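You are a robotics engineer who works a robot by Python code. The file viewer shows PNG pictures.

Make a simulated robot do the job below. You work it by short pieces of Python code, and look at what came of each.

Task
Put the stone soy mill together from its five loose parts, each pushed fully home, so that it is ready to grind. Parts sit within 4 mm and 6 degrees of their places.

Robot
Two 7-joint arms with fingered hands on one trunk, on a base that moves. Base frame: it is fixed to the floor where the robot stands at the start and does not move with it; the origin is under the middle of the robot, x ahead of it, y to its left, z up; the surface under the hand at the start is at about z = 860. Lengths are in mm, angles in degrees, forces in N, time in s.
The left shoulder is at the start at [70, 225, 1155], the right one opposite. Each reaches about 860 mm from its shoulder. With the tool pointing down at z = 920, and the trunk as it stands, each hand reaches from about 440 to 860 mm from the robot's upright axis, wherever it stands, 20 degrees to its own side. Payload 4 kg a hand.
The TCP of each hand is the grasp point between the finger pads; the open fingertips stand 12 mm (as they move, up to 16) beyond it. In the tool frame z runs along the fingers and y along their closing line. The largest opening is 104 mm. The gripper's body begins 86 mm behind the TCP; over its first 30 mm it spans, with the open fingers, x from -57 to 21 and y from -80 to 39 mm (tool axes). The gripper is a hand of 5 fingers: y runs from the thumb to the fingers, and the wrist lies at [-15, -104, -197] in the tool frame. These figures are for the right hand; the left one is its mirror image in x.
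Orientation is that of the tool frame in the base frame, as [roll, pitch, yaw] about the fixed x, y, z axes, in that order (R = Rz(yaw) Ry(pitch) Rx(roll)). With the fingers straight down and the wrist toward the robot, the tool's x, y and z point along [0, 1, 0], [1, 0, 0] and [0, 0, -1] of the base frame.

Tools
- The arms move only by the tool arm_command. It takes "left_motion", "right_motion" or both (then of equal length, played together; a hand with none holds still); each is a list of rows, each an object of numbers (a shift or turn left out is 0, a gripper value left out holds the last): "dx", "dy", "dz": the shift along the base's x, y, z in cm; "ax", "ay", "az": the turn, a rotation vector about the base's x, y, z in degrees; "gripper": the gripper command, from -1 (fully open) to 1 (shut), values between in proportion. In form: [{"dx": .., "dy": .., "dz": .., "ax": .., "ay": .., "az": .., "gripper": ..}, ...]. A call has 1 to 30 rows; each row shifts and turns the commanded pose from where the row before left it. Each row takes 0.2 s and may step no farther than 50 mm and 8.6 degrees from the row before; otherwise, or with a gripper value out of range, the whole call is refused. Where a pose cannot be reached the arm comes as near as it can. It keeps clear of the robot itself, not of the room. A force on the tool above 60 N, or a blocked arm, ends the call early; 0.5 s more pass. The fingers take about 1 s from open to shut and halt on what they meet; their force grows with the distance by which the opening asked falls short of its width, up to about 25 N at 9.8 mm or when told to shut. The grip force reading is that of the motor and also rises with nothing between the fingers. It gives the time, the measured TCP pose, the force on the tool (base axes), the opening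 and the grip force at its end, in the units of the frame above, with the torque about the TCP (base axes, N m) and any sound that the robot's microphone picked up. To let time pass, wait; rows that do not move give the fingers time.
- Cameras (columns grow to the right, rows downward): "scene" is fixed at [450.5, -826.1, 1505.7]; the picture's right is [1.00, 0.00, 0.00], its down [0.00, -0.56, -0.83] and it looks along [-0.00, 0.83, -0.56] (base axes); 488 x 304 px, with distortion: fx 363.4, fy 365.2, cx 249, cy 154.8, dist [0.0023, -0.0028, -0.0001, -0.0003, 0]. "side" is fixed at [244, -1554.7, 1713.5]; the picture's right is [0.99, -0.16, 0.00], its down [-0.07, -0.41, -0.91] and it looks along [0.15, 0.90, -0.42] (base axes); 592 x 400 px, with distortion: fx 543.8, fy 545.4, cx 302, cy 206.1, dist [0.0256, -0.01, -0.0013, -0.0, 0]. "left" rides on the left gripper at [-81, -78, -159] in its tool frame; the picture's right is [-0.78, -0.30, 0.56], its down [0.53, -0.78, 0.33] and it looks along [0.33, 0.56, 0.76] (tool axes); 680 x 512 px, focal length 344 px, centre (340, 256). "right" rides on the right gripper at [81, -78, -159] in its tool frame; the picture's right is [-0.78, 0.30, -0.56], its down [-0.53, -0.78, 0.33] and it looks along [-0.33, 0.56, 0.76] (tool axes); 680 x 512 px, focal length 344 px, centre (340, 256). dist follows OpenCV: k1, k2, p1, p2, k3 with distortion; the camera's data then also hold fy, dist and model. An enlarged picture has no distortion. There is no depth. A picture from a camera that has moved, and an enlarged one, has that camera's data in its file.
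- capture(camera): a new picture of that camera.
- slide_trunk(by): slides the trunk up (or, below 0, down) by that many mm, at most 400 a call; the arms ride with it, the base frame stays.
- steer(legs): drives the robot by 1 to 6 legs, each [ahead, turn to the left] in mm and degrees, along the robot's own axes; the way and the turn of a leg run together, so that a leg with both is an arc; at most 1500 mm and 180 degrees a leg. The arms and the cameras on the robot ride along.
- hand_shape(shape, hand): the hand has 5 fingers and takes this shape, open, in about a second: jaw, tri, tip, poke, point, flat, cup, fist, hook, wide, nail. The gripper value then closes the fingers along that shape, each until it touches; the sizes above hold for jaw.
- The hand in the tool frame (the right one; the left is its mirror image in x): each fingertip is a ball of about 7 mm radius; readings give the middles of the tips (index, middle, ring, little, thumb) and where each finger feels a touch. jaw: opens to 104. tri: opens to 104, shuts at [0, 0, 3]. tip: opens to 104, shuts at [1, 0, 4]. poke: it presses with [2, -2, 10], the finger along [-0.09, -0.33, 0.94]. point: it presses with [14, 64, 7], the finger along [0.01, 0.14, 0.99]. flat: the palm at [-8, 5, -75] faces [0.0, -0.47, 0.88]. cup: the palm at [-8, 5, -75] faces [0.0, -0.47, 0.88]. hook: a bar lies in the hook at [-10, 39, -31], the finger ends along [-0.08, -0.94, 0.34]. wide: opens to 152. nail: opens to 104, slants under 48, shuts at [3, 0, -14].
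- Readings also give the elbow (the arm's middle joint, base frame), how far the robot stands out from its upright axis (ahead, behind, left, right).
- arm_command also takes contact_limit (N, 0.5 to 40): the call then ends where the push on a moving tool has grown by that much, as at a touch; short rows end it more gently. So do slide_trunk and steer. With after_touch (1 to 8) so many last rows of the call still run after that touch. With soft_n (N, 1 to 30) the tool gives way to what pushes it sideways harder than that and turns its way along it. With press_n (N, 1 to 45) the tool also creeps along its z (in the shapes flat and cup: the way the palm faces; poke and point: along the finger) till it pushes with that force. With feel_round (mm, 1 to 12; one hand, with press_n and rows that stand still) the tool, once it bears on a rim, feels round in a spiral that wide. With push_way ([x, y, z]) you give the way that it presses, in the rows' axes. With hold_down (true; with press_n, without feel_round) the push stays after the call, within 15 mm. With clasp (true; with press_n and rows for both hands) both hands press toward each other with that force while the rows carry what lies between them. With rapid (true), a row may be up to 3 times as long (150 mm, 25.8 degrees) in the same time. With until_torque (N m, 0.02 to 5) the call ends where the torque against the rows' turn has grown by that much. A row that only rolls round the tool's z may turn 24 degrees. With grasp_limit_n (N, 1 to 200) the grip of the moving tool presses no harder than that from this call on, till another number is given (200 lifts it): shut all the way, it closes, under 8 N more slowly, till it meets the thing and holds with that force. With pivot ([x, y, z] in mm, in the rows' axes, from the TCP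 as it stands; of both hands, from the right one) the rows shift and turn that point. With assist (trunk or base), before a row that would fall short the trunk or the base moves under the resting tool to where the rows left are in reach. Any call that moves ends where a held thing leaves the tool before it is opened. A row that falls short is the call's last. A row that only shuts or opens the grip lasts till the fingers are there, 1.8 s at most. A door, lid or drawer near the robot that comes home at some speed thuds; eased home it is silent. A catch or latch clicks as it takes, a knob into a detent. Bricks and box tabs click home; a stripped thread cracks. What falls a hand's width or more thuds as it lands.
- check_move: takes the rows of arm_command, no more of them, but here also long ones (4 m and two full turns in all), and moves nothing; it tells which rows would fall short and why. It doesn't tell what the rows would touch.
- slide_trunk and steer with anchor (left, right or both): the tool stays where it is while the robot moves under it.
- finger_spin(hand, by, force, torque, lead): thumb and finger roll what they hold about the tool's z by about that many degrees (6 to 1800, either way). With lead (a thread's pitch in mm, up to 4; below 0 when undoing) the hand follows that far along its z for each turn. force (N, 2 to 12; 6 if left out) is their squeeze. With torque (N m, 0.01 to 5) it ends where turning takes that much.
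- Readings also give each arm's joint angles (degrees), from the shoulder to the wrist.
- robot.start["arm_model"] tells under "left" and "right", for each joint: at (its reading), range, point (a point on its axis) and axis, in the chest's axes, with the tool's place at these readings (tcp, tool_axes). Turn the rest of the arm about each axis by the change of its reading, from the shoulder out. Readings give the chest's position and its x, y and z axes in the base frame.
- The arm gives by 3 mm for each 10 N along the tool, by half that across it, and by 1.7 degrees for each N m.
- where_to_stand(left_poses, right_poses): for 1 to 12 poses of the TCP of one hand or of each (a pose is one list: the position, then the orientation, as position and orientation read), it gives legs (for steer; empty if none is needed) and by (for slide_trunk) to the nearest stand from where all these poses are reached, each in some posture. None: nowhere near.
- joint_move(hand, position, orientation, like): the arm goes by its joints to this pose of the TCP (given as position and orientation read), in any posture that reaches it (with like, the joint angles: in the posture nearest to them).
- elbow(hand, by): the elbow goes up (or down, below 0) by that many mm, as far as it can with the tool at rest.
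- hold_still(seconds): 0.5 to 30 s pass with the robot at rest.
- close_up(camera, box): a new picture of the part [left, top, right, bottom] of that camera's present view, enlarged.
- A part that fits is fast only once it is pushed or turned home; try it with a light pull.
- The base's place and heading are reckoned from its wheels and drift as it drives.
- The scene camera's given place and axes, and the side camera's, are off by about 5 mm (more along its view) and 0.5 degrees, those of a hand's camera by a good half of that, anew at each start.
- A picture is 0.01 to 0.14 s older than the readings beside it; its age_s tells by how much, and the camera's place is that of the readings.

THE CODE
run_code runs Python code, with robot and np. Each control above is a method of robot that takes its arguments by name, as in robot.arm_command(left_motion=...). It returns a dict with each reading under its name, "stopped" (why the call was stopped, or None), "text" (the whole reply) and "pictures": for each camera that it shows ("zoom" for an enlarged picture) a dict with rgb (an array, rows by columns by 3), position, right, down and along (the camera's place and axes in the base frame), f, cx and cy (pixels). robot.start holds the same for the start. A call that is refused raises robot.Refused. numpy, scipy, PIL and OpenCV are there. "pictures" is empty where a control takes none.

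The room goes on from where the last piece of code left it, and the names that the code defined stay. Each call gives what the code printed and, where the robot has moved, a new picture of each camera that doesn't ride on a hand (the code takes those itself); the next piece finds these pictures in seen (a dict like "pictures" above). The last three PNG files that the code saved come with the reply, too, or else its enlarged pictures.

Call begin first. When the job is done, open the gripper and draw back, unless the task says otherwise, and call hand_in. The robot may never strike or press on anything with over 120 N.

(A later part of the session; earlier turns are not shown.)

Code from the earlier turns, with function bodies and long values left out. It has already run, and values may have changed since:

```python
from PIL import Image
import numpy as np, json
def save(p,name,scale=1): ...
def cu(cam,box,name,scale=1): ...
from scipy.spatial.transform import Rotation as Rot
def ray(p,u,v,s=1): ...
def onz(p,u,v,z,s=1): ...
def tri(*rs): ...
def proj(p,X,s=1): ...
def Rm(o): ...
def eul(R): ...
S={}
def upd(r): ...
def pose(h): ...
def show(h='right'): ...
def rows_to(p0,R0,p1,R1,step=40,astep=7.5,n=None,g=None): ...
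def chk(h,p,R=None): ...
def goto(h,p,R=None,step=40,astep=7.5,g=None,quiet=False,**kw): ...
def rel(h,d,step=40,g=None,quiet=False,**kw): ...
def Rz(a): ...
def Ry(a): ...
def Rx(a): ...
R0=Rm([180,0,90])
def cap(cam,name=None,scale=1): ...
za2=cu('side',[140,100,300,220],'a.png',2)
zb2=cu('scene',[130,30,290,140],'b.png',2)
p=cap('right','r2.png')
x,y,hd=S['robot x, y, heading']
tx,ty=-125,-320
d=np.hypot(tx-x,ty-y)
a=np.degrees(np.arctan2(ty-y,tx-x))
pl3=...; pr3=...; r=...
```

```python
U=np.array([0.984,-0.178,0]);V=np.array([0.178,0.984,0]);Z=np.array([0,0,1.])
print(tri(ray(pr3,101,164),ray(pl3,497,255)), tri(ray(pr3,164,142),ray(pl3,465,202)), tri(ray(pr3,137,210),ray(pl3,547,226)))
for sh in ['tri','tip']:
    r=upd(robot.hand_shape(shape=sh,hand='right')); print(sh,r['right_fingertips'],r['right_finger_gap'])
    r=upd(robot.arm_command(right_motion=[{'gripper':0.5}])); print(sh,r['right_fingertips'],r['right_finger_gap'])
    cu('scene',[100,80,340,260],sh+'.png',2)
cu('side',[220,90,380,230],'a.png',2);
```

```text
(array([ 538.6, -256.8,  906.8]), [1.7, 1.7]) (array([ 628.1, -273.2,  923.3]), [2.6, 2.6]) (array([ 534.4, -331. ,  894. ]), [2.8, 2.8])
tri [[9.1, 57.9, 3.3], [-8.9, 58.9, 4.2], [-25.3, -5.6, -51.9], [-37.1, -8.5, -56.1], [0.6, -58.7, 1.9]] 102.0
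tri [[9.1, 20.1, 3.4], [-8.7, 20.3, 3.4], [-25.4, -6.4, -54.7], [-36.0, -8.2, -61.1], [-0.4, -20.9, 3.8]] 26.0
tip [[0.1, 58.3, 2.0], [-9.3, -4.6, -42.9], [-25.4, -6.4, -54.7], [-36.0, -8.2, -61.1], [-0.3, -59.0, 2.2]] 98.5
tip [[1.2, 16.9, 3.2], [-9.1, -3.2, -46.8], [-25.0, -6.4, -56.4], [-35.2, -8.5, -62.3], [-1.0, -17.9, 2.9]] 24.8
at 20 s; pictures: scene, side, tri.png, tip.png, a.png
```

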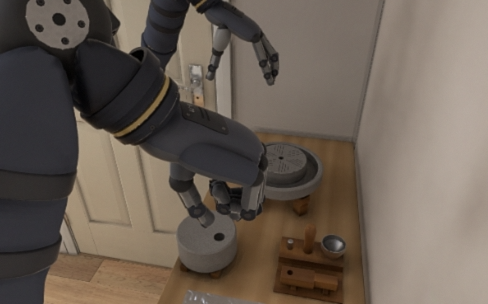

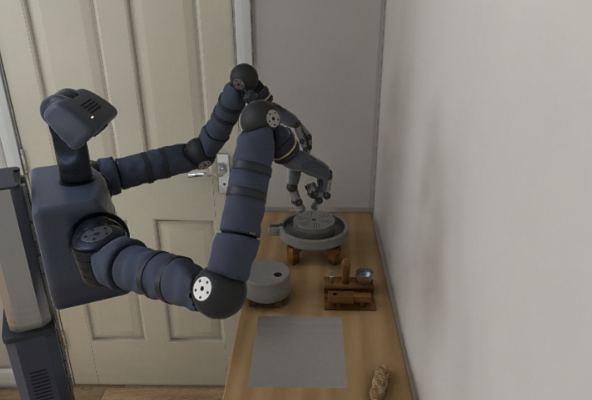

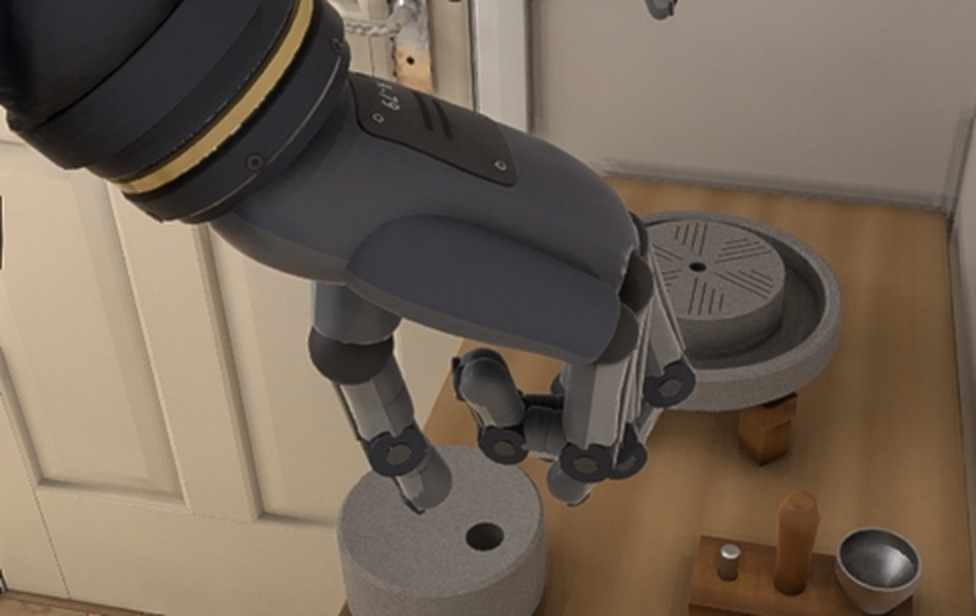

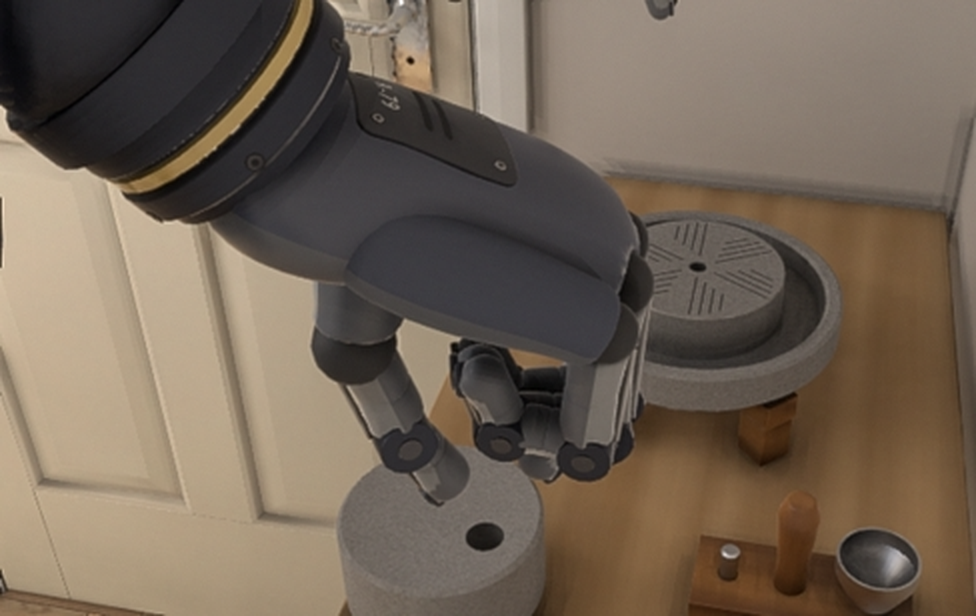

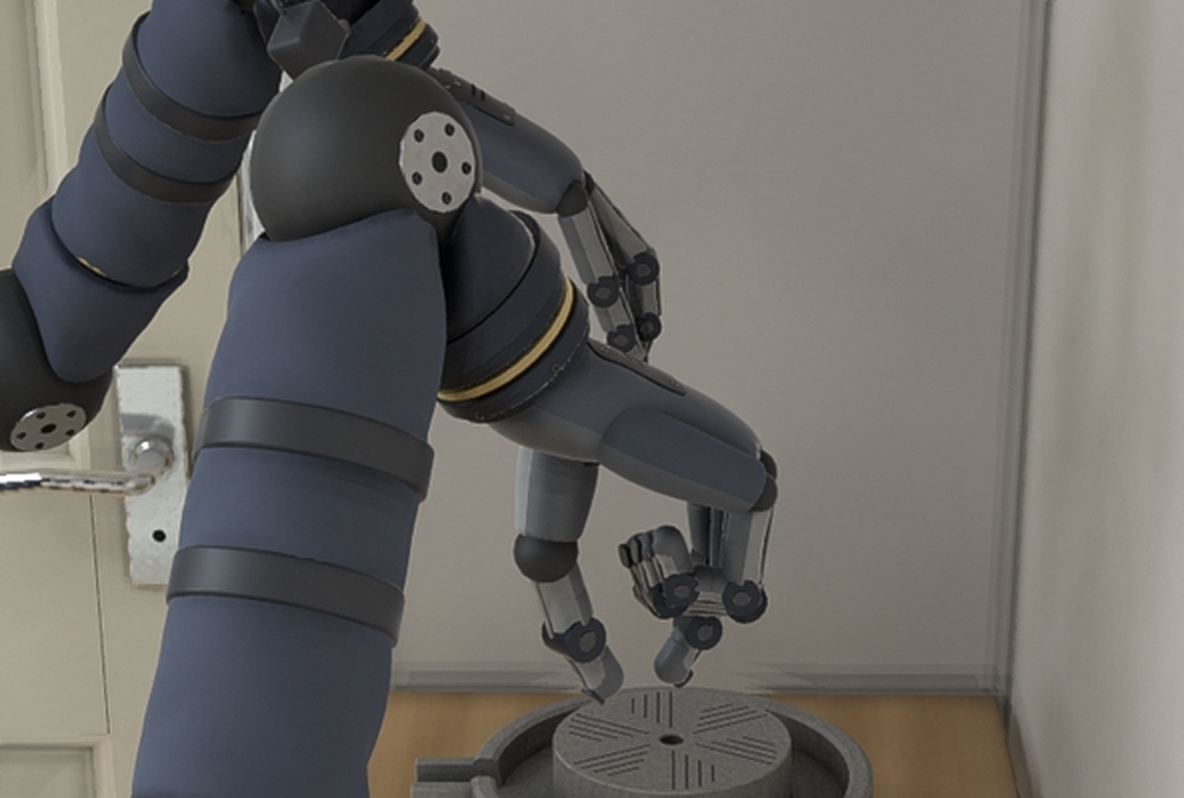

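```python
def wallv(p): return float(np.dot(p,V))
r=upd(robot.hand_shape(shape='tri',hand='right'))
r=chk('left',[300,20,1200],Rz(-15)@R0)
if 'every row is in reach' in r['text']:
    goto('left',[300,20,1200],Rz(-15)@R0,step=30); print(S['left_elbow'],wallv(S['left_elbow']))
    r=upd(robot.steer(legs=[[80,0]])); print(r['stopped'],r['robot x, y, heading']); show('left'); show('right')
    pl4=cap('left','l.png')
    chk('right',[480,-380,1080],Rz(15)@R0)
```

```text
every row is in reach
left fingertips at the last pose, as now bent (base frame): [[355.0, 0.0, 1197.0], [360.0, 16.0, 1196.0], [365.0, 33.0, 1200.0], [366.0, 48.0, 1219.0], [243.0, 36.0, 1198.0]]
left t 23.2 pos [300.0, 22.4, 1200.7] ori [180.0, 0.1, 75.1] F [0.1, -0.5, -0.5] T [-0.04, -0.01, 0.01] gap 103.6 gf 0.1 stop None
[38.4, 208.4, 1175.3] 211.9008
None [-53.9, -290.6, 16.1]
left t 25.0 pos [375.6, 45.0, 1200.0] ori [-179.9, 0.1, 75.1] F [-0.6, -0.3, 0.5] T [0.02, -0.04, -0.03] gap 103.6 gf 0.0 stop None
right t 25.0 pos [501.8, -524.4, 1255.8] ori [180.0, 0.0, 106.4] F [-0.5, 0.2, -0.5] T [0.01, 0.01, 0.03] gap 96.1 gf 0.0 stop None
every row is in reach
right fingertips at the last pose, as now bent (base frame): [[534.0, -358.0, 1076.0], [540.0, -374.0, 1076.0], [480.0, -406.0, 1134.0], [482.0, -417.0, 1141.0], [424.0, -395.0, 1078.0]]
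at 26 s; pictures: scene, side, l.png
```

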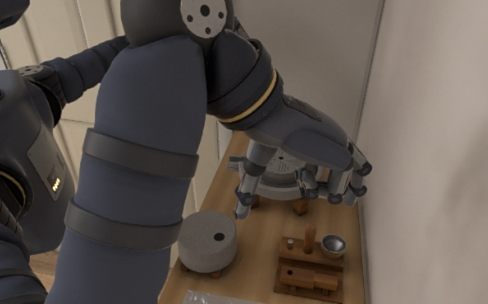

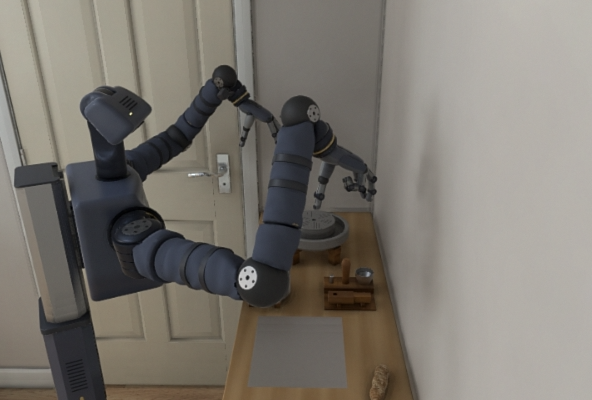

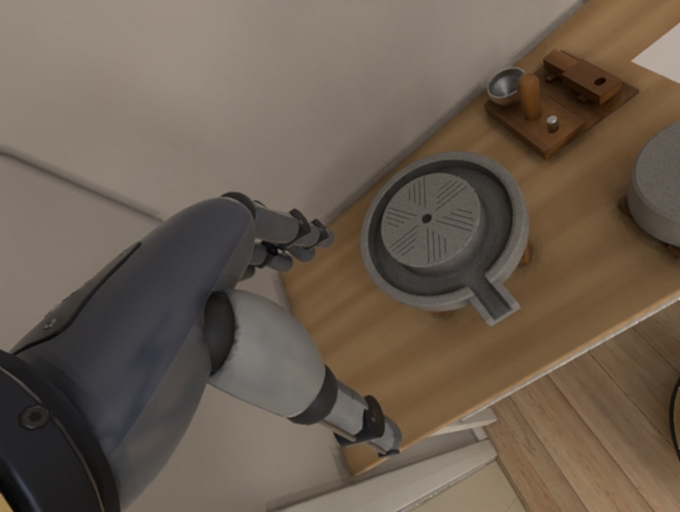

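```python
def zoomat(cam,X,half,name=None,scale=1.5,p=None):
    if p is None: p=cap(cam)
    X=np.atleast_2d(X)
    uv=proj(p,X); c=uv.mean(0)
    dist=np.dot(X.mean(0)-p['position'],p['along'])
    H,W=p['rgb'].shape[:2]
    hw=max(half*p['f']/dist, W/12); hh=hw*H/W
    c[0]=np.clip(c[0],hw,W-hw); c[1]=np.clip(c[1],hh,H-hh)
    box=[int(round(c[0]-hw)),int(round(c[1]-hh)),int(round(c[0]+hw)),int(round(c[1]+hh))]
    box=[max(0,box[0]),max(0,box[1]),min(W,box[2]),min(H,box[3])]
    z=robot.close_up(camera=cam,box=box)['pictures']['zoom']
    if cam in('left','right'): z['tool']=pose(cam)
    z['cam']=cam
    if name: save(z,name,scale)
    return z
def safe_goto(h,p,R=None,**kw):
    p0,Rr=pose(h); R=Rr if R is None else R
    rows=rows_to(p0,Rr,p,R)
    if len(rows)>30: rows=rows_to(p0,Rr,p,R,n=30)
    r=robot.check_move(**{h+'_motion':rows})
    if 'every row is in reach' not in r['text']:
        print(r['text']); raise Exception('not reachable')
    r=goto(h,p,R,**kw)
    print('  elbow',S[h+'_elbow'],'joints',S[h+'_joint angles'])
    if r['stopped']: raise Exception('stopped '+r['text'])
    return r
RC=np.array([572,-295,890.])
safe_goto('right',[450,-390,1060],Rz(15)@R0)
A=zoomat('right',RC,120,'a.png')
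safe_goto('right',[470,-400,1050],Rz(-35)@R0)
B=zoomat('right',RC,120,'b.png')
chk('right',[490,-310,1060],Rz(-85)@R0)
```

```text
right t 29.7 pos [451.1, -391.9, 1060.1] ori [179.9, -0.1, 105.1] F [0.6, 0.1, 0.2] T [0.0, 0.0, -0.03] gap 96.1 gf 0.1 stop None
  elbow [312.5, -722.6, 1141.3] joints [81.5, 63.9, -57.9, 132.2, 69.3, -95.2, 62.8]
right t 32.8 pos [468.9, -398.9, 1049.3] ori [-179.7, 0.3, 54.6] F [-0.5, -0.5, -0.3] T [-0.04, 0.02, 0.03] gap 96.1 gf 0.1 stop None
  elbow [356.4, -658.7, 1212.8] joints [104.2, 50.5, -88.1, 123.2, 72.1, -115.1, 116.1]
every row is in reach
right fingertips at the last pose, as now bent (base frame): [[503.0, -366.0, 1057.0], [487.0, -369.0, 1057.0], [465.0, -305.0, 1114.0], [453.0, -305.0, 1121.0], [485.0, -251.0, 1058.0]]
at 34 s; pictures: scene, side, a.png, b.png
```

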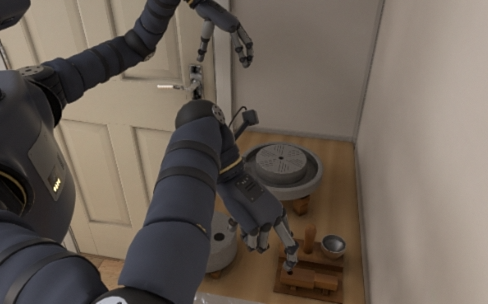

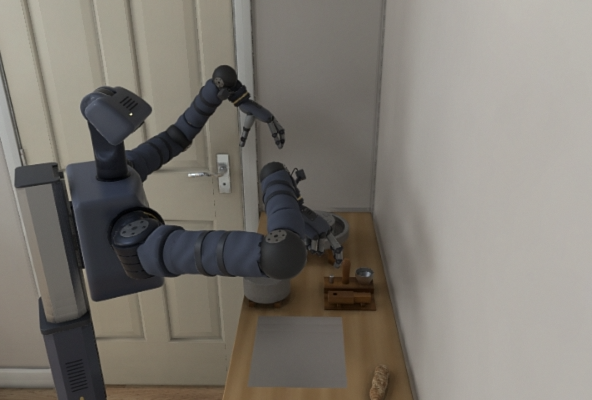

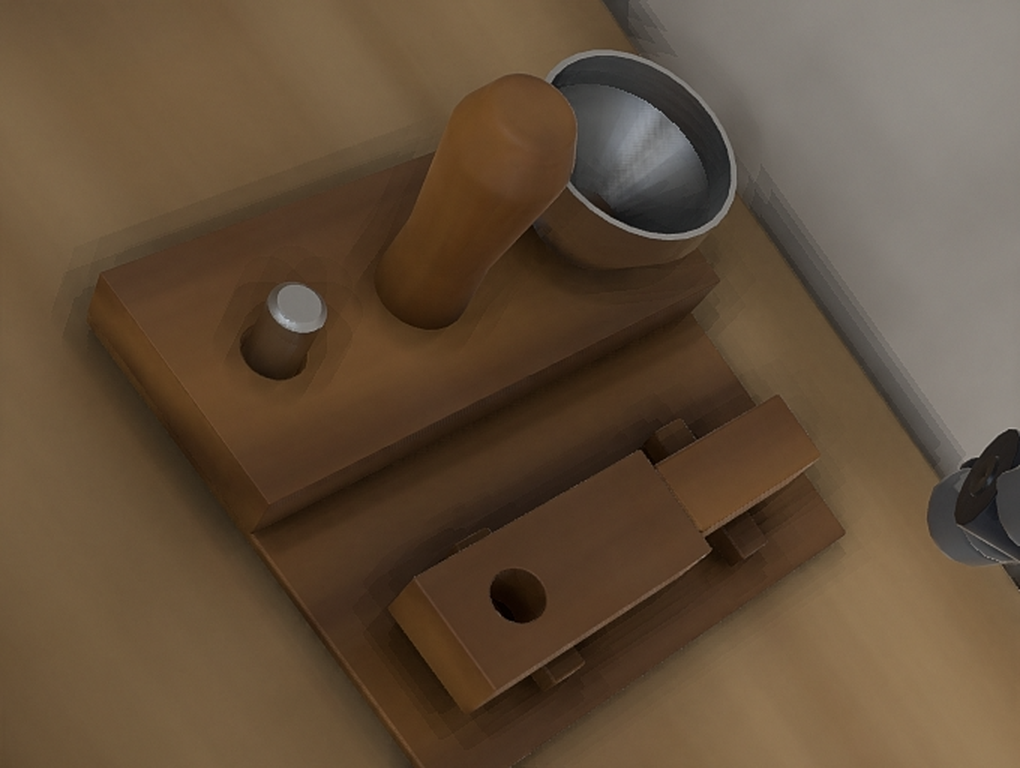

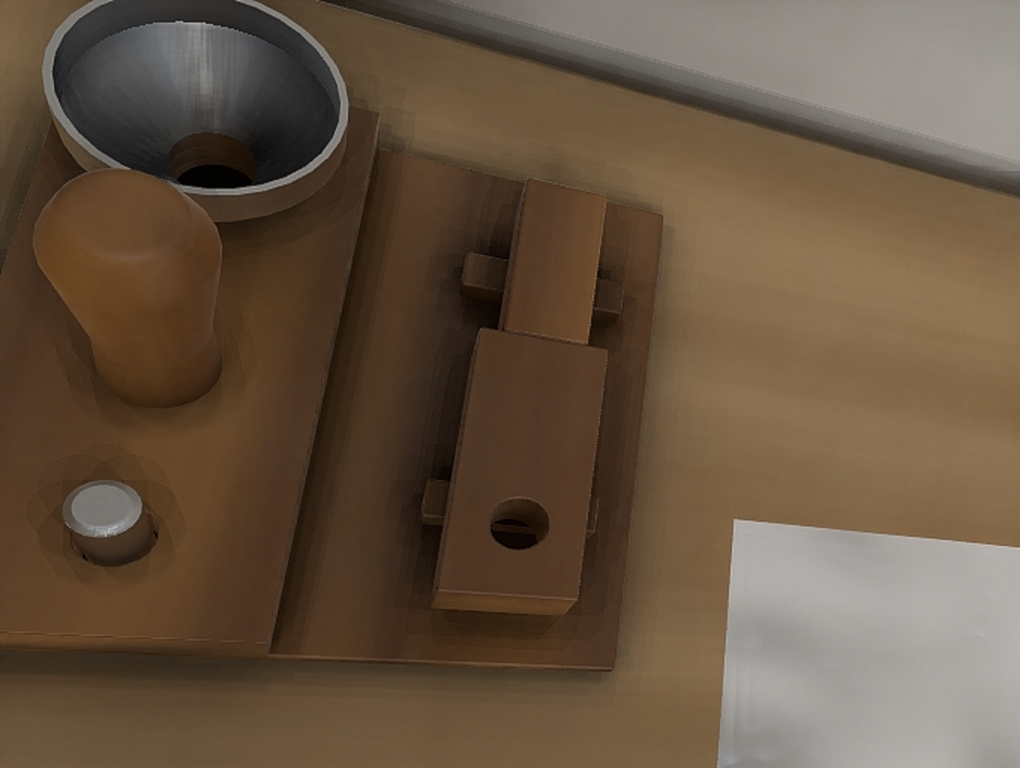

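```python
safe_goto('right',[490,-310,1040],Rz(-85)@R0)
C=zoomat('right',RC,125,'c.png')
chk('right',[540,-257,900],Rz(-85)@R0)
safe_goto('right',[470,-330,1060],Rz(-10)@R0)
safe_goto('right',[500,-300,1060],Rz(65)@R0)
D=zoomat('right',RC,125,'d.png')
Dm=zoomat('right',[528,-52,980],90,'e.png')
```

```text
right t 38.0 pos [489.1, -310.6, 1041.2] ori [179.8, -0.3, 4.9] F [0.0, -0.2, 0.2] T [-0.02, -0.04, 0.01] gap 96.1 gf 0.0 stop None
  elbow [379.1, -500.1, 1294.6] joints [117.1, 20.1, -113.8, 89.4, 104.4, -113.3, 161.4]
every row is in reach
right fingertips at the last pose, as now bent (base frame): [[554.0, -312.0, 896.0], [537.0, -316.0, 896.0], [516.0, -252.0, 954.0], [505.0, -252.0, 961.0], [536.0, -198.0, 898.0]]
right t 41.9 pos [472.3, -329.6, 1058.2] ori [-179.9, 0.0, 80.1] F [0.4, 1.0, 0.9] T [0.0, 0.01, 0.01] gap 96.1 gf 0.0 stop None
  elbow [334.1, -629.9, 1314.2] joints [129.5, 41.9, -115.9, 122.3, 78.9, -84.3, 102.9]
right t 44.7 pos [498.9, -299.2, 1061.0] ori [-180.0, -0.1, 155.2] F [-0.4, 0.7, -0.4] T [0.01, -0.03, -0.02] gap 96.1 gf 0.0 stop None
  elbow [332.3, -678.0, 1243.7] joints [117.0, 53.8, -106.3, 107.2, 105.0, -54.1, 2.7]
at 46 s; pictures: scene, side, c.png, d.png, e.png
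```

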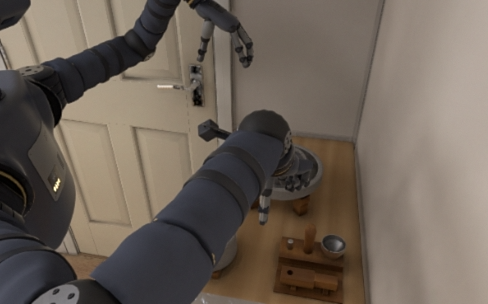

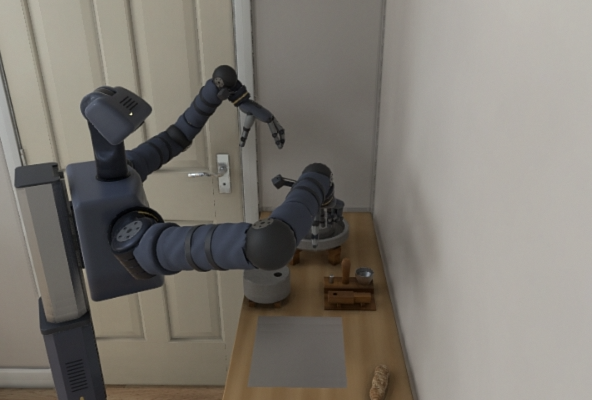

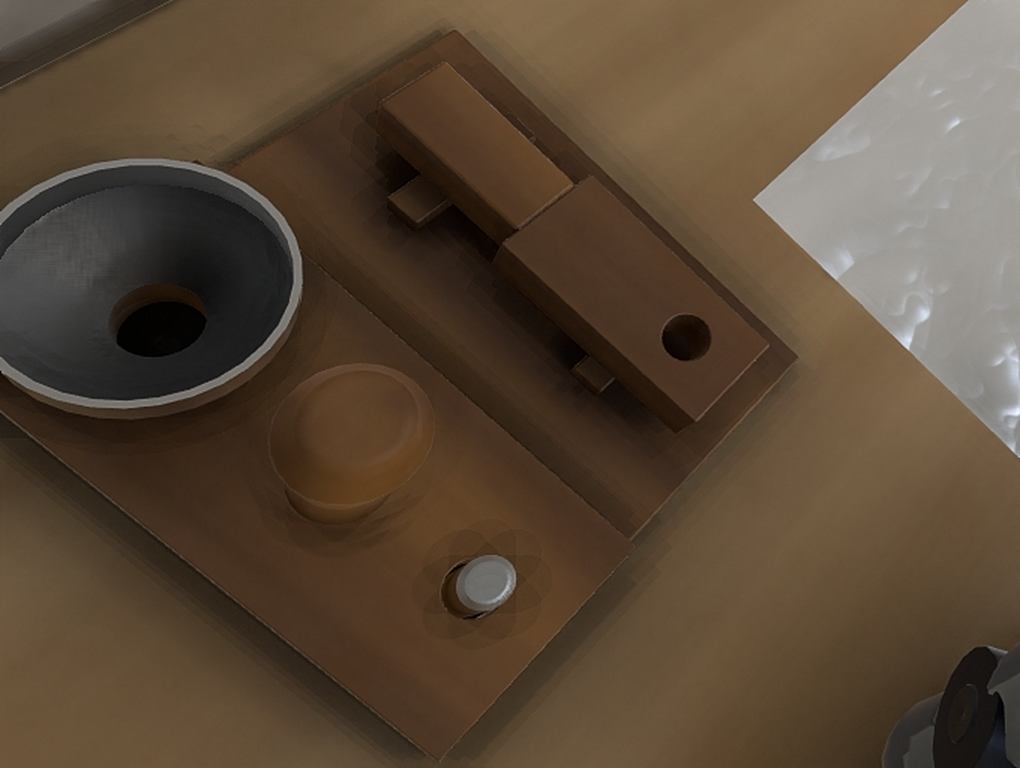

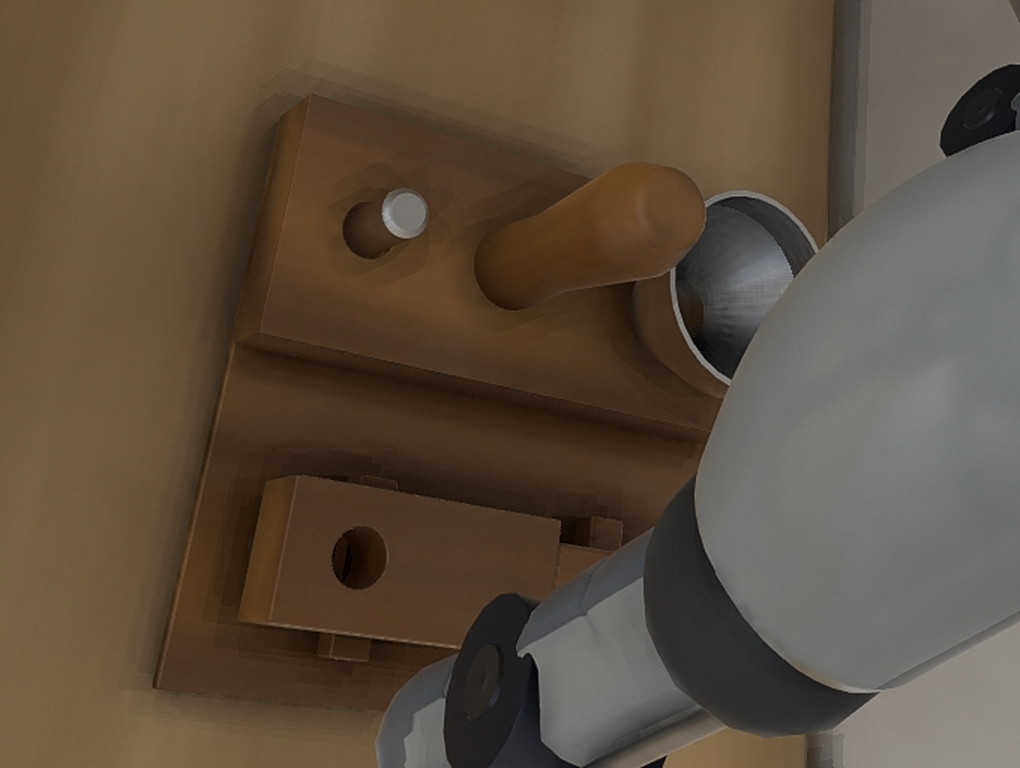

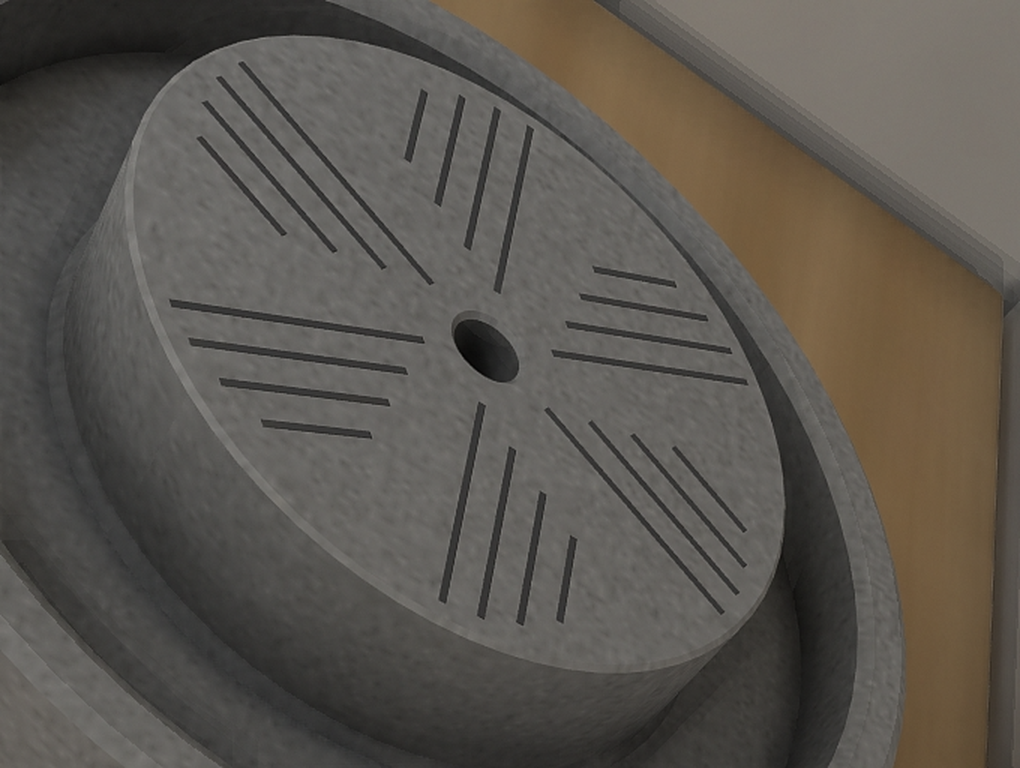

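```python
safe_goto('right',[520,-170,1080],Rz(40)@R0)
E=zoomat('right',[528,-52,980],85,'e.png')
safe_goto('right',[490,-200,1090],Rz(-20)@R0)
F=zoomat('right',[528,-52,980],85,'f.png')
Fr=zoomat('right',RC,125,'g.png')
```

```text
right t 50.0 pos [521.8, -170.5, 1078.0] ori [-179.9, 0.1, 130.2] F [0.9, -0.3, -0.8] T [0.01, -0.02, -0.01] gap 96.1 gf 0.1 stop None
  elbow [369.2, -545.5, 1306.6] joints [121.3, 27.5, -111.0, 95.7, 90.5, -54.9, 47.2]
right t 54.0 pos [489.5, -198.7, 1091.3] ori [179.9, 0.1, 69.7] F [-0.7, 0.1, -1.1] T [0.01, 0.04, 0.01] gap 96.1 gf 0.0 stop None
  elbow [336.4, -471.6, 1368.3] joints [131.9, 13.1, -118.3, 96.7, 94.3, -84.1, 110.7]
at 55 s; pictures: scene, side, e.png, f.png, g.png
```

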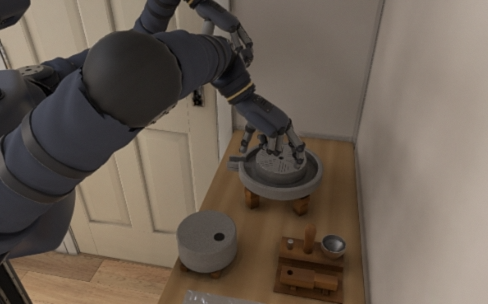

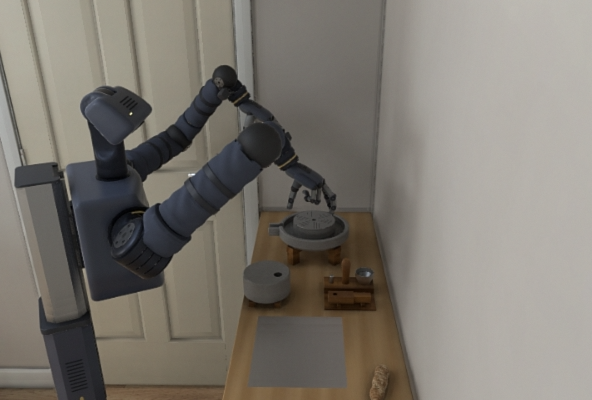

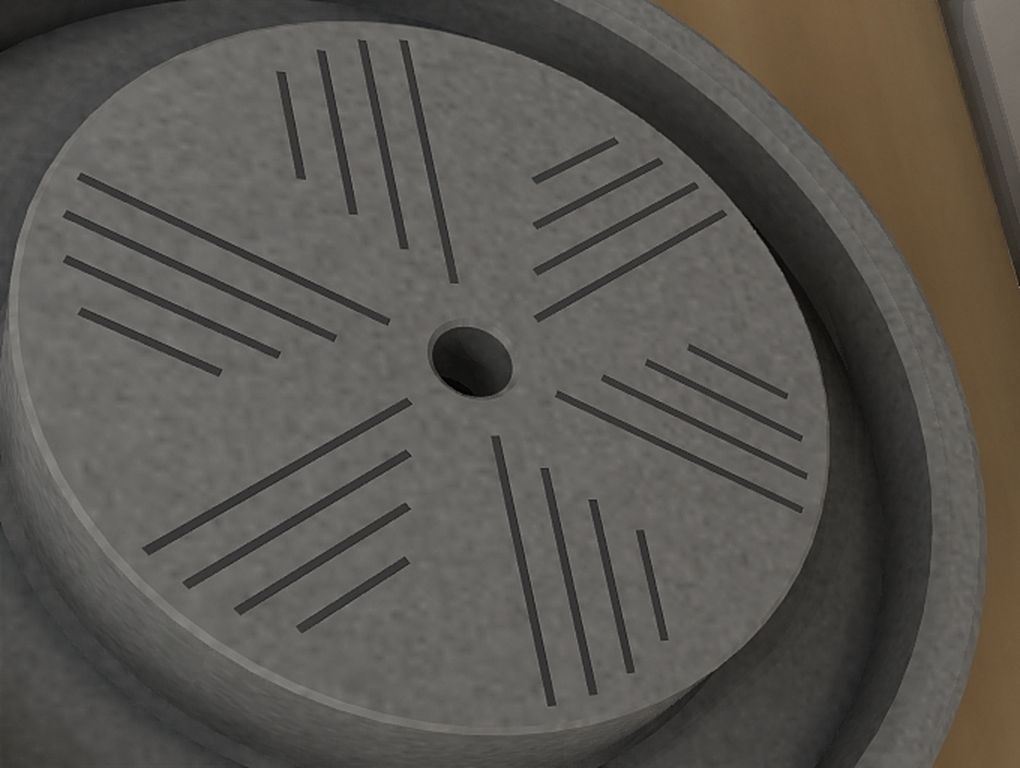

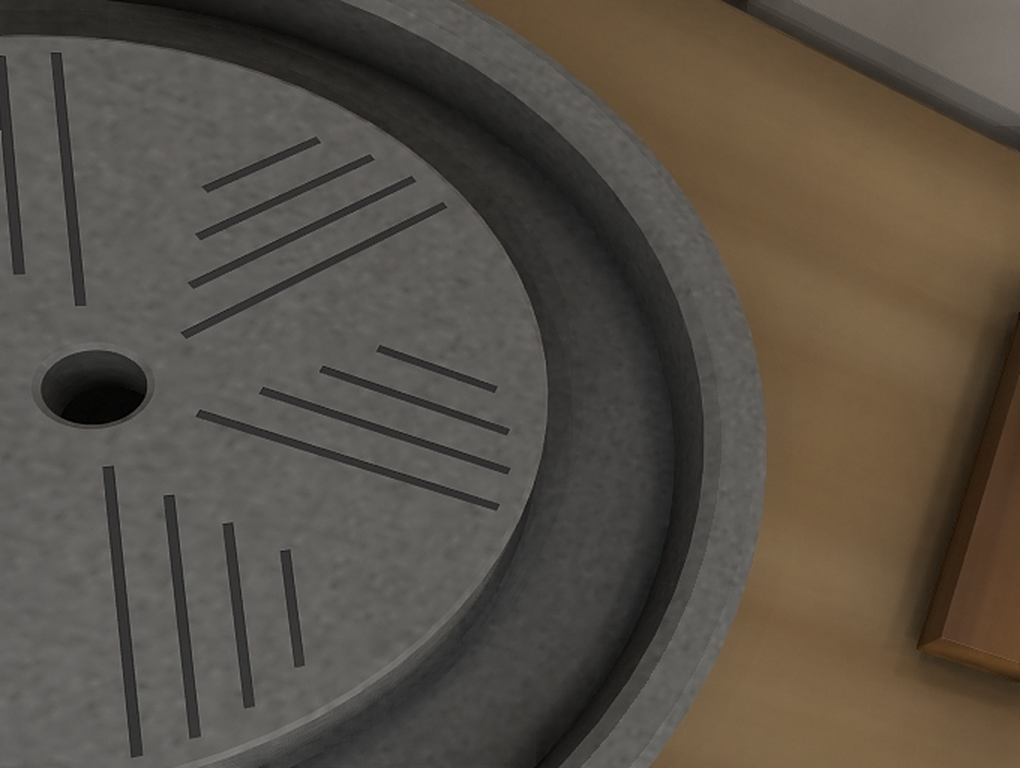

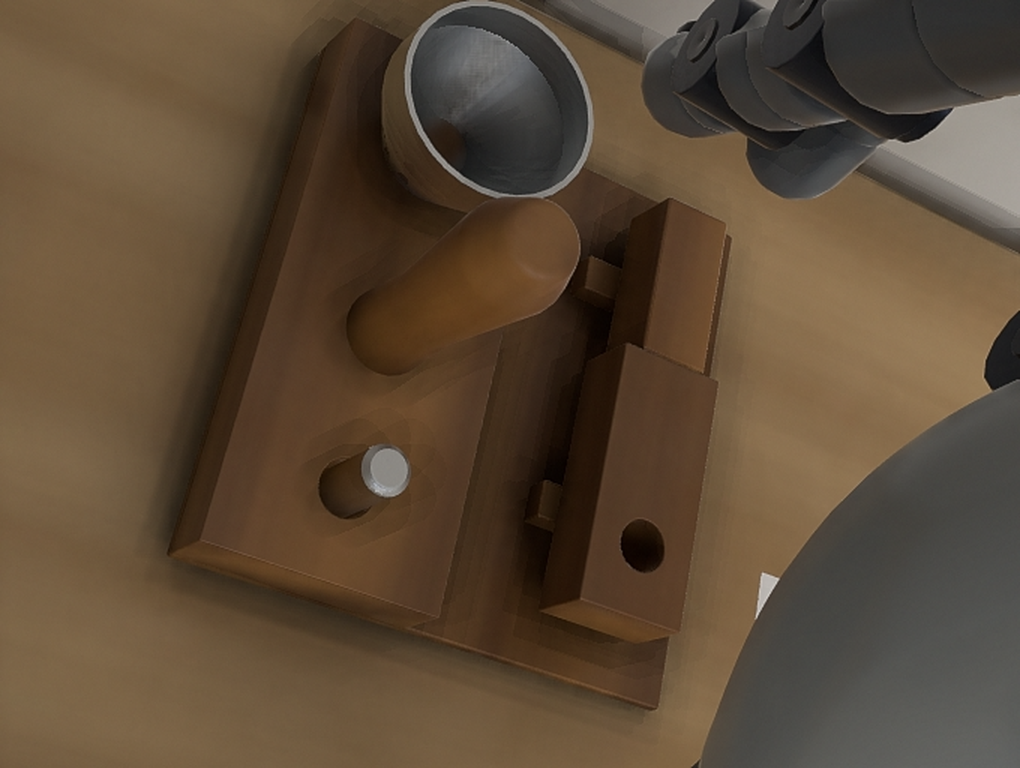

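```python
from scipy.optimize import least_squares
obs=[]
def add(view,d,s=1.5):
    for k,uv in d.items(): obs.append((view,k,uv,s))
views=dict(A=A,B=B,C=C,D=D,Fr=Fr,Dm=Dm,E=E,F=F)
add('A',dict(pin=(297,305),hole=(518,596),c1=(416,577),c2=(497,690),c3=(641,449),c4=(711,550),t1=(778,395),t2=(820,455),r1=(103,273),r2=(270,504),r3=(720,279),p1=(845,531)))
add('B',dict(pin=(103,506),hole=(520,523),c1=(440,591),c2=(578,598),c3=(480,328),c4=(608,349),t1=(527,179),t2=(606,196),r2=(271,641),r3=(379,112),p1=(663,215),p0=(614,668),mat=(734,519)))
add('C',dict(pin=(487,581),hole=(686,337),c1=(696,420),c2=(769,346),c3=(503,242),c4=(591,176),t1=(382,102),t2=(445,61),r1=(441,762),r2=(635,548),p1=(456,30),p0=(797,356),mat=(753,200)))
add('D',dict(pin=(406,213),hole=(360,557),c1=(299,475),c2=(271,624),c3=(560,520),r1=(310,94),r2=(260,333),p0=(155,687)))
add('Fr',dict(pin=(387,468),hole=(642,545),c1=(580,598),c2=(679,631),c3=(627,343),c4=(717,380),t1=(670,198),t2=(725,223),r1=(202,541),r2=(440,617),p0=(657,708),mat=(761,573)))
gro={'E':[(471,359),((454,283),(404,41)),((537,319),(725,213)),((557,394),(802,510)),((496,436),(552,706)),((410,402),(145,551)),((389,322),(79,176))],
'Dm':[(485,346),((498,292),(530,126)),((553,353),(746,382)),((546,409),(722,612)),((482,404),(443,602)),((423,340),(171,302)),((432,283),(241,63))],
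'F':[(93,385),((80,305),(56,53)),((183,335),(445,205)),((198,413),(498,507)),((109,466),(137,756))]}
for vn,g in gro.items():
    c=onz(views[vn],*g[0],980,1.5); add(vn,dict(bed=g[0]))
    for i_,o_ in g[1:]:
        d=onz(views[vn],*o_,980,1.5)-c; a=np.degrees(np.arctan2(d[1],d[0])); k=int(round((a-20)/60))%6
        print(vn,round(a),k,end='; ')
        add(vn,{'gi%d'%k:i_,'go%d'%k:o_})
def camR(p): return np.stack([p['right'],p['down'],p['along']],1)
def corr(p,x,e=None):
    q=dict(p); Rc=camR(p); 
    pos=np.array(p['position'])+Rc@x[:3]; Rn=Rc@Rot.from_rotvec(x[3:6],degrees=True).as_matrix()
    if e is not None:
        pos=pos+e[:3]; Rn=Rot.from_rotvec(e[3:],degrees=True).as_matrix()@Rn
    q['position']=pos; q['right'],q['down'],q['along']=Rn[:,0],Rn[:,1],Rn[:,2]
    if len(x)>6: q['f']=p['f']*(1+x[6]/100)
    return q
names=sorted({o[1] for o in obs}); vn=list(views)
L0=np.array([tri(*[ray(views[o[0]],*o[2],o[3]) for o in obs if o[1]==n])[0] for n in names])
def res(x,sp=0.3,sr=0.05):
    cx=x[:6]; e=x[6:6+6*len(vn)].reshape(-1,6); L=x[6+6*len(vn):].reshape(-1,3)
    cv={k:corr(views[k],cx,e[i]) for i,k in enumerate(vn)}
    out=[ (proj(cv[o[0]],L[names.index(o[1])],o[3])[0]-o[2])/1.5 for o in obs]
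    return np.concatenate(out+[cx[:3]/3,cx[3:]/0.3,(e[:,:3]/sp).ravel(),(e[:,3:]/sr).ravel()])
x0=np.concatenate([np.zeros(6+6*len(vn)),L0.ravel()])
sol=least_squares(res,x0)
print('\ncam',sol.x[:6],'rms px',np.sqrt(np.mean((sol.fun[:2*len(obs)]*1.5)**2)))
cov=np.linalg.inv(sol.jac.T@sol.jac); print('sd',np.sqrt(np.diag(cov))[:6])
print(sol.x[6:6+6*len(vn)].reshape(-1,6))
LM=dict(zip(names,sol.x[6+6*len(vn):].reshape(-1,3)))
for n,l0 in zip(names,L0): print(n,LM[n],l0)
CAL={'right':sol.x[:6].copy()}
```

```text
E 80 1; E 21 0; E -39 5; E -99 4; E -159 3; E 141 2; Dm 80 1; Dm 21 0; Dm -39 5; Dm -98 4; Dm -159 3; Dm 140 2; F 21 0; F -39 5; F -99 4; F -159 3; 
cam [ 0.73 -1.03  1.16 -0.37  0.09  0.08] rms px 0.7809952324645155
sd [1.77 1.26 2.34 0.14 0.12 0.12]
[[ 0.16  0.08  0.07  0.01 -0.03  0.03]
 [-0.15  0.27  0.1   0.04  0.02 -0.03]
 [ 0.17 -0.42 -0.05 -0.06 -0.01  0.04]
 [ 0.12 -0.11  0.08 -0.02 -0.03 -0.01]
 [-0.3   0.17 -0.21  0.06  0.06 -0.04]
 [-0.02 -0.1  -0.07 -0.02  0.01 -0.01]
 [ 0.25  0.24  0.27  0.05 -0.05  0.01]
 [-0.23 -0.15 -0.19 -0.02  0.04 -0.01]]
bed [525.94 -45.98 978.17] [524.6 -44.4 978.4]
c1 [ 519.69 -316.1   891.97] [ 520.4 -315.1  890.5]
c2 [ 514.72 -345.42  890.84] [ 515.5 -344.6  889.4]
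c3 [ 585.97 -328.1   891.78] [ 587.2 -326.9  890.4]
c4 [ 580.96 -357.3   890.9 ] [ 582.4 -356.1  890.3]
gi0 [539.35 -40.61 978.46] [537.9 -39.1 978.9]
gi1 [528.09 -32.29 978.59] [524.7 -33.1 981.4]
gi2 [515.01 -37.82 978.85] [511.8 -38.6 981.5]
gi3 [513.28 -51.85 978.77] [511.9 -50.4 979. ]
gi4 [524.57 -60.19 978.59] [523.3 -58.7 978.8]
gi5 [537.59 -54.59 978.36] [536.3 -53.  978.6]
go0 [583.38 -24.49 978.21] [581.9 -22.8 978.9]
go1 [535.79  13.2  979.26] [532.   11.9 982.5]
go2 [479.25  -7.74 978.7 ] [476.   -9.1 981.8]
go3 [469.22 -67.87 979.09] [467.8 -66.7 979.1]
go4 [ 516.43 -106.37  978.68] [ 515.4 -105.   978.5]
go5 [573.23 -84.76 978.66] [572.3 -83.  978.7]
hole [ 534.55 -333.74  891.35] [ 535.4 -332.8  889.9]
mat [ 539.69 -394.24  860.07] [ 541.5 -392.8  861.1]
p0 [ 500.14 -357.63  862.45] [ 501.3 -357.3  860.9]
p1 [ 636.87 -382.4   863.65] [ 638.7 -381.1  862.3]
pin [ 540.23 -258.39  902.97] [ 540.7 -257.   901.8]
r1 [ 523.75 -225.34  882.52] [ 523.9 -223.8  881.4]
r2 [ 513.37 -284.09  881.69] [ 513.8 -282.9  880.4]
r3 [ 650.8  -308.91  881.83] [ 653.4 -306.8  879. ]
t1 [ 629.99 -341.56  891.26] [ 631.6 -340.   890.8]
t2 [ 627.12 -360.61  890.59] [ 628.9 -359.2  890.1]
at 55 s; pictures: none, as the robot has not moved
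```

```python
def cc(p): 
    c=p.get('cam','right')
    return corr(p,CAL[c]) if c in CAL else p
from PIL import ImageDraw
def circ(c,r,n=72,ax=(np.array([1.,0,0]),np.array([0,1.,0]))):
    t=np.linspace(0,2*np.pi,n+1)[:,None]
    return np.array(c)+r*(np.cos(t)*ax[0]+np.sin(t)*ax[1])
def overlay(p,curves,name,s=1.5,raw=False):
    q=p if raw else cc(p)
    im=Image.fromarray(np.asarray(p['rgb']).astype(np.uint8)); im=im.resize((int(im.width*s),int(im.height*s)),Image.LANCZOS)
    d=ImageDraw.Draw(im); cols=['red','lime','cyan','yellow','magenta','orange']
    for i,c in enumerate(curves):
        uv=proj(q,c,s)
        if len(uv)==1: d.ellipse([uv[0][0]-2,uv[0][1]-2,uv[0][0]+2,uv[0][1]+2],outline=cols[i%6])
        else: d.line([tuple(x) for x in uv],fill=cols[i%6],width=1)
    im.save(name)
def fitcircle(pts,c0,r0,z=None):
    # pts: list of (view,[(u,v),...]) on a horizontal circle
    def f(x):
        zz=x[3] if z is None else z
        out=[]
        for p,uvs in pts:
            for uv in uvs:
                X=onz(cc(p),*uv,zz,1.5); out.append(np.hypot(X[0]-x[0],X[1]-x[1])-x[2])
        return out
    s=least_squares(f,[c0[0],c0[1],r0]+([c0[2]] if z is None else []))
    return s.x,np.round(s.fun,2)
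print('funnel',fitcircle([(A,[(600,50),(737,177),(672,240),(570,187),(547,76)]),(B,[(42,70),(349,108),(225,194),(100,160)]),(C,[(135,159),(302,268),(110,409)]),(Fr,[(405,75),(594,124),(477,1),(520,199)])],[631,-275,917],26))
print('bedhole',fitcircle([(E,[(427,354),(516,366),(465,319),(478,399)]),(F,[(32,388),(155,383),(93,342),(93,428)])],[526,-46,978],7,z=978.6))
print('bed',fitcircle([(E,[(20,290),(829,437),(350,21),(505,724)]),(F,[(547,395),(50,36)])],[526,-46,978],64,z=978.6))
print('armhole',fitcircle([(B,[(490,523),(550,524),(520,496),(520,550)]),(C,[(662,337),(711,338),(686,313),(686,361)])],[534,-333,891],7,z=891.3))
print('pin',fitcircle([(B,[(63,510),(143,506),(103,536)]),(C,[(456,585),(517,580),(484,612)]),(D,[(382,213),(430,213),(406,188),(406,239)])],[540,-258,901],6,z=901.5))
print('handle top',tri(ray(cc(A),527,112,1.5),ray(cc(B),128,211,1.5),ray(cc(C),359,415,1.5),ray(cc(D),665,209,1.5),ray(cc(Fr),537,243,1.5)))
cur=[circ([540.2,-258.4,901.5],6),circ([540.2,-258.4,882],6),circ([580,-266,882],10),circ([580,-266,944],13),circ([580,-266,957],7)]
overlay(A,cur,'a.png');overlay(C,cur,'b.png');overlay(D,cur,'c.png')
```

```text
funnel (array([ 630.79, -275.22,   25.92,  917.13]), array([-0.47,  0.01,  0.67, -0.01, -0.04, -0.11,  0.33, -0.03,  0.06, -1.14, -0.28,  1.33, -0.49,  0.71,  0.64, -1.18]))
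bedhole (array([526.06, -46.34,   7.38]), array([ 0.49, -0.85, -0.7 ,  0.67,  0.32, -0.08,  0.92, -0.76]))
bed (array([526.53, -46.49,  63.98]), array([ 0.25, -0.68, -0.53, -0.16,  0.3 ,  0.82]))
armhole (array([ 534.45, -333.72,    6.66]), array([-0.69,  0.4 ,  0.64, -0.28, -0.09, -0.07, -0.67,  0.76]))
pin (array([ 540.33, -258.31,    6.18]), array([-0.7 ,  0.4 , -0.52, -0.22,  0.21,  1.  , -0.2 ,  0.19,  0.13, -0.28]))
handle top (array([ 579.6, -265.8,  954.5]), [1.0, 1.4, 0.3, 1.2, 0.2])
at 55 s; pictures: a.png, b.png, c.png
```

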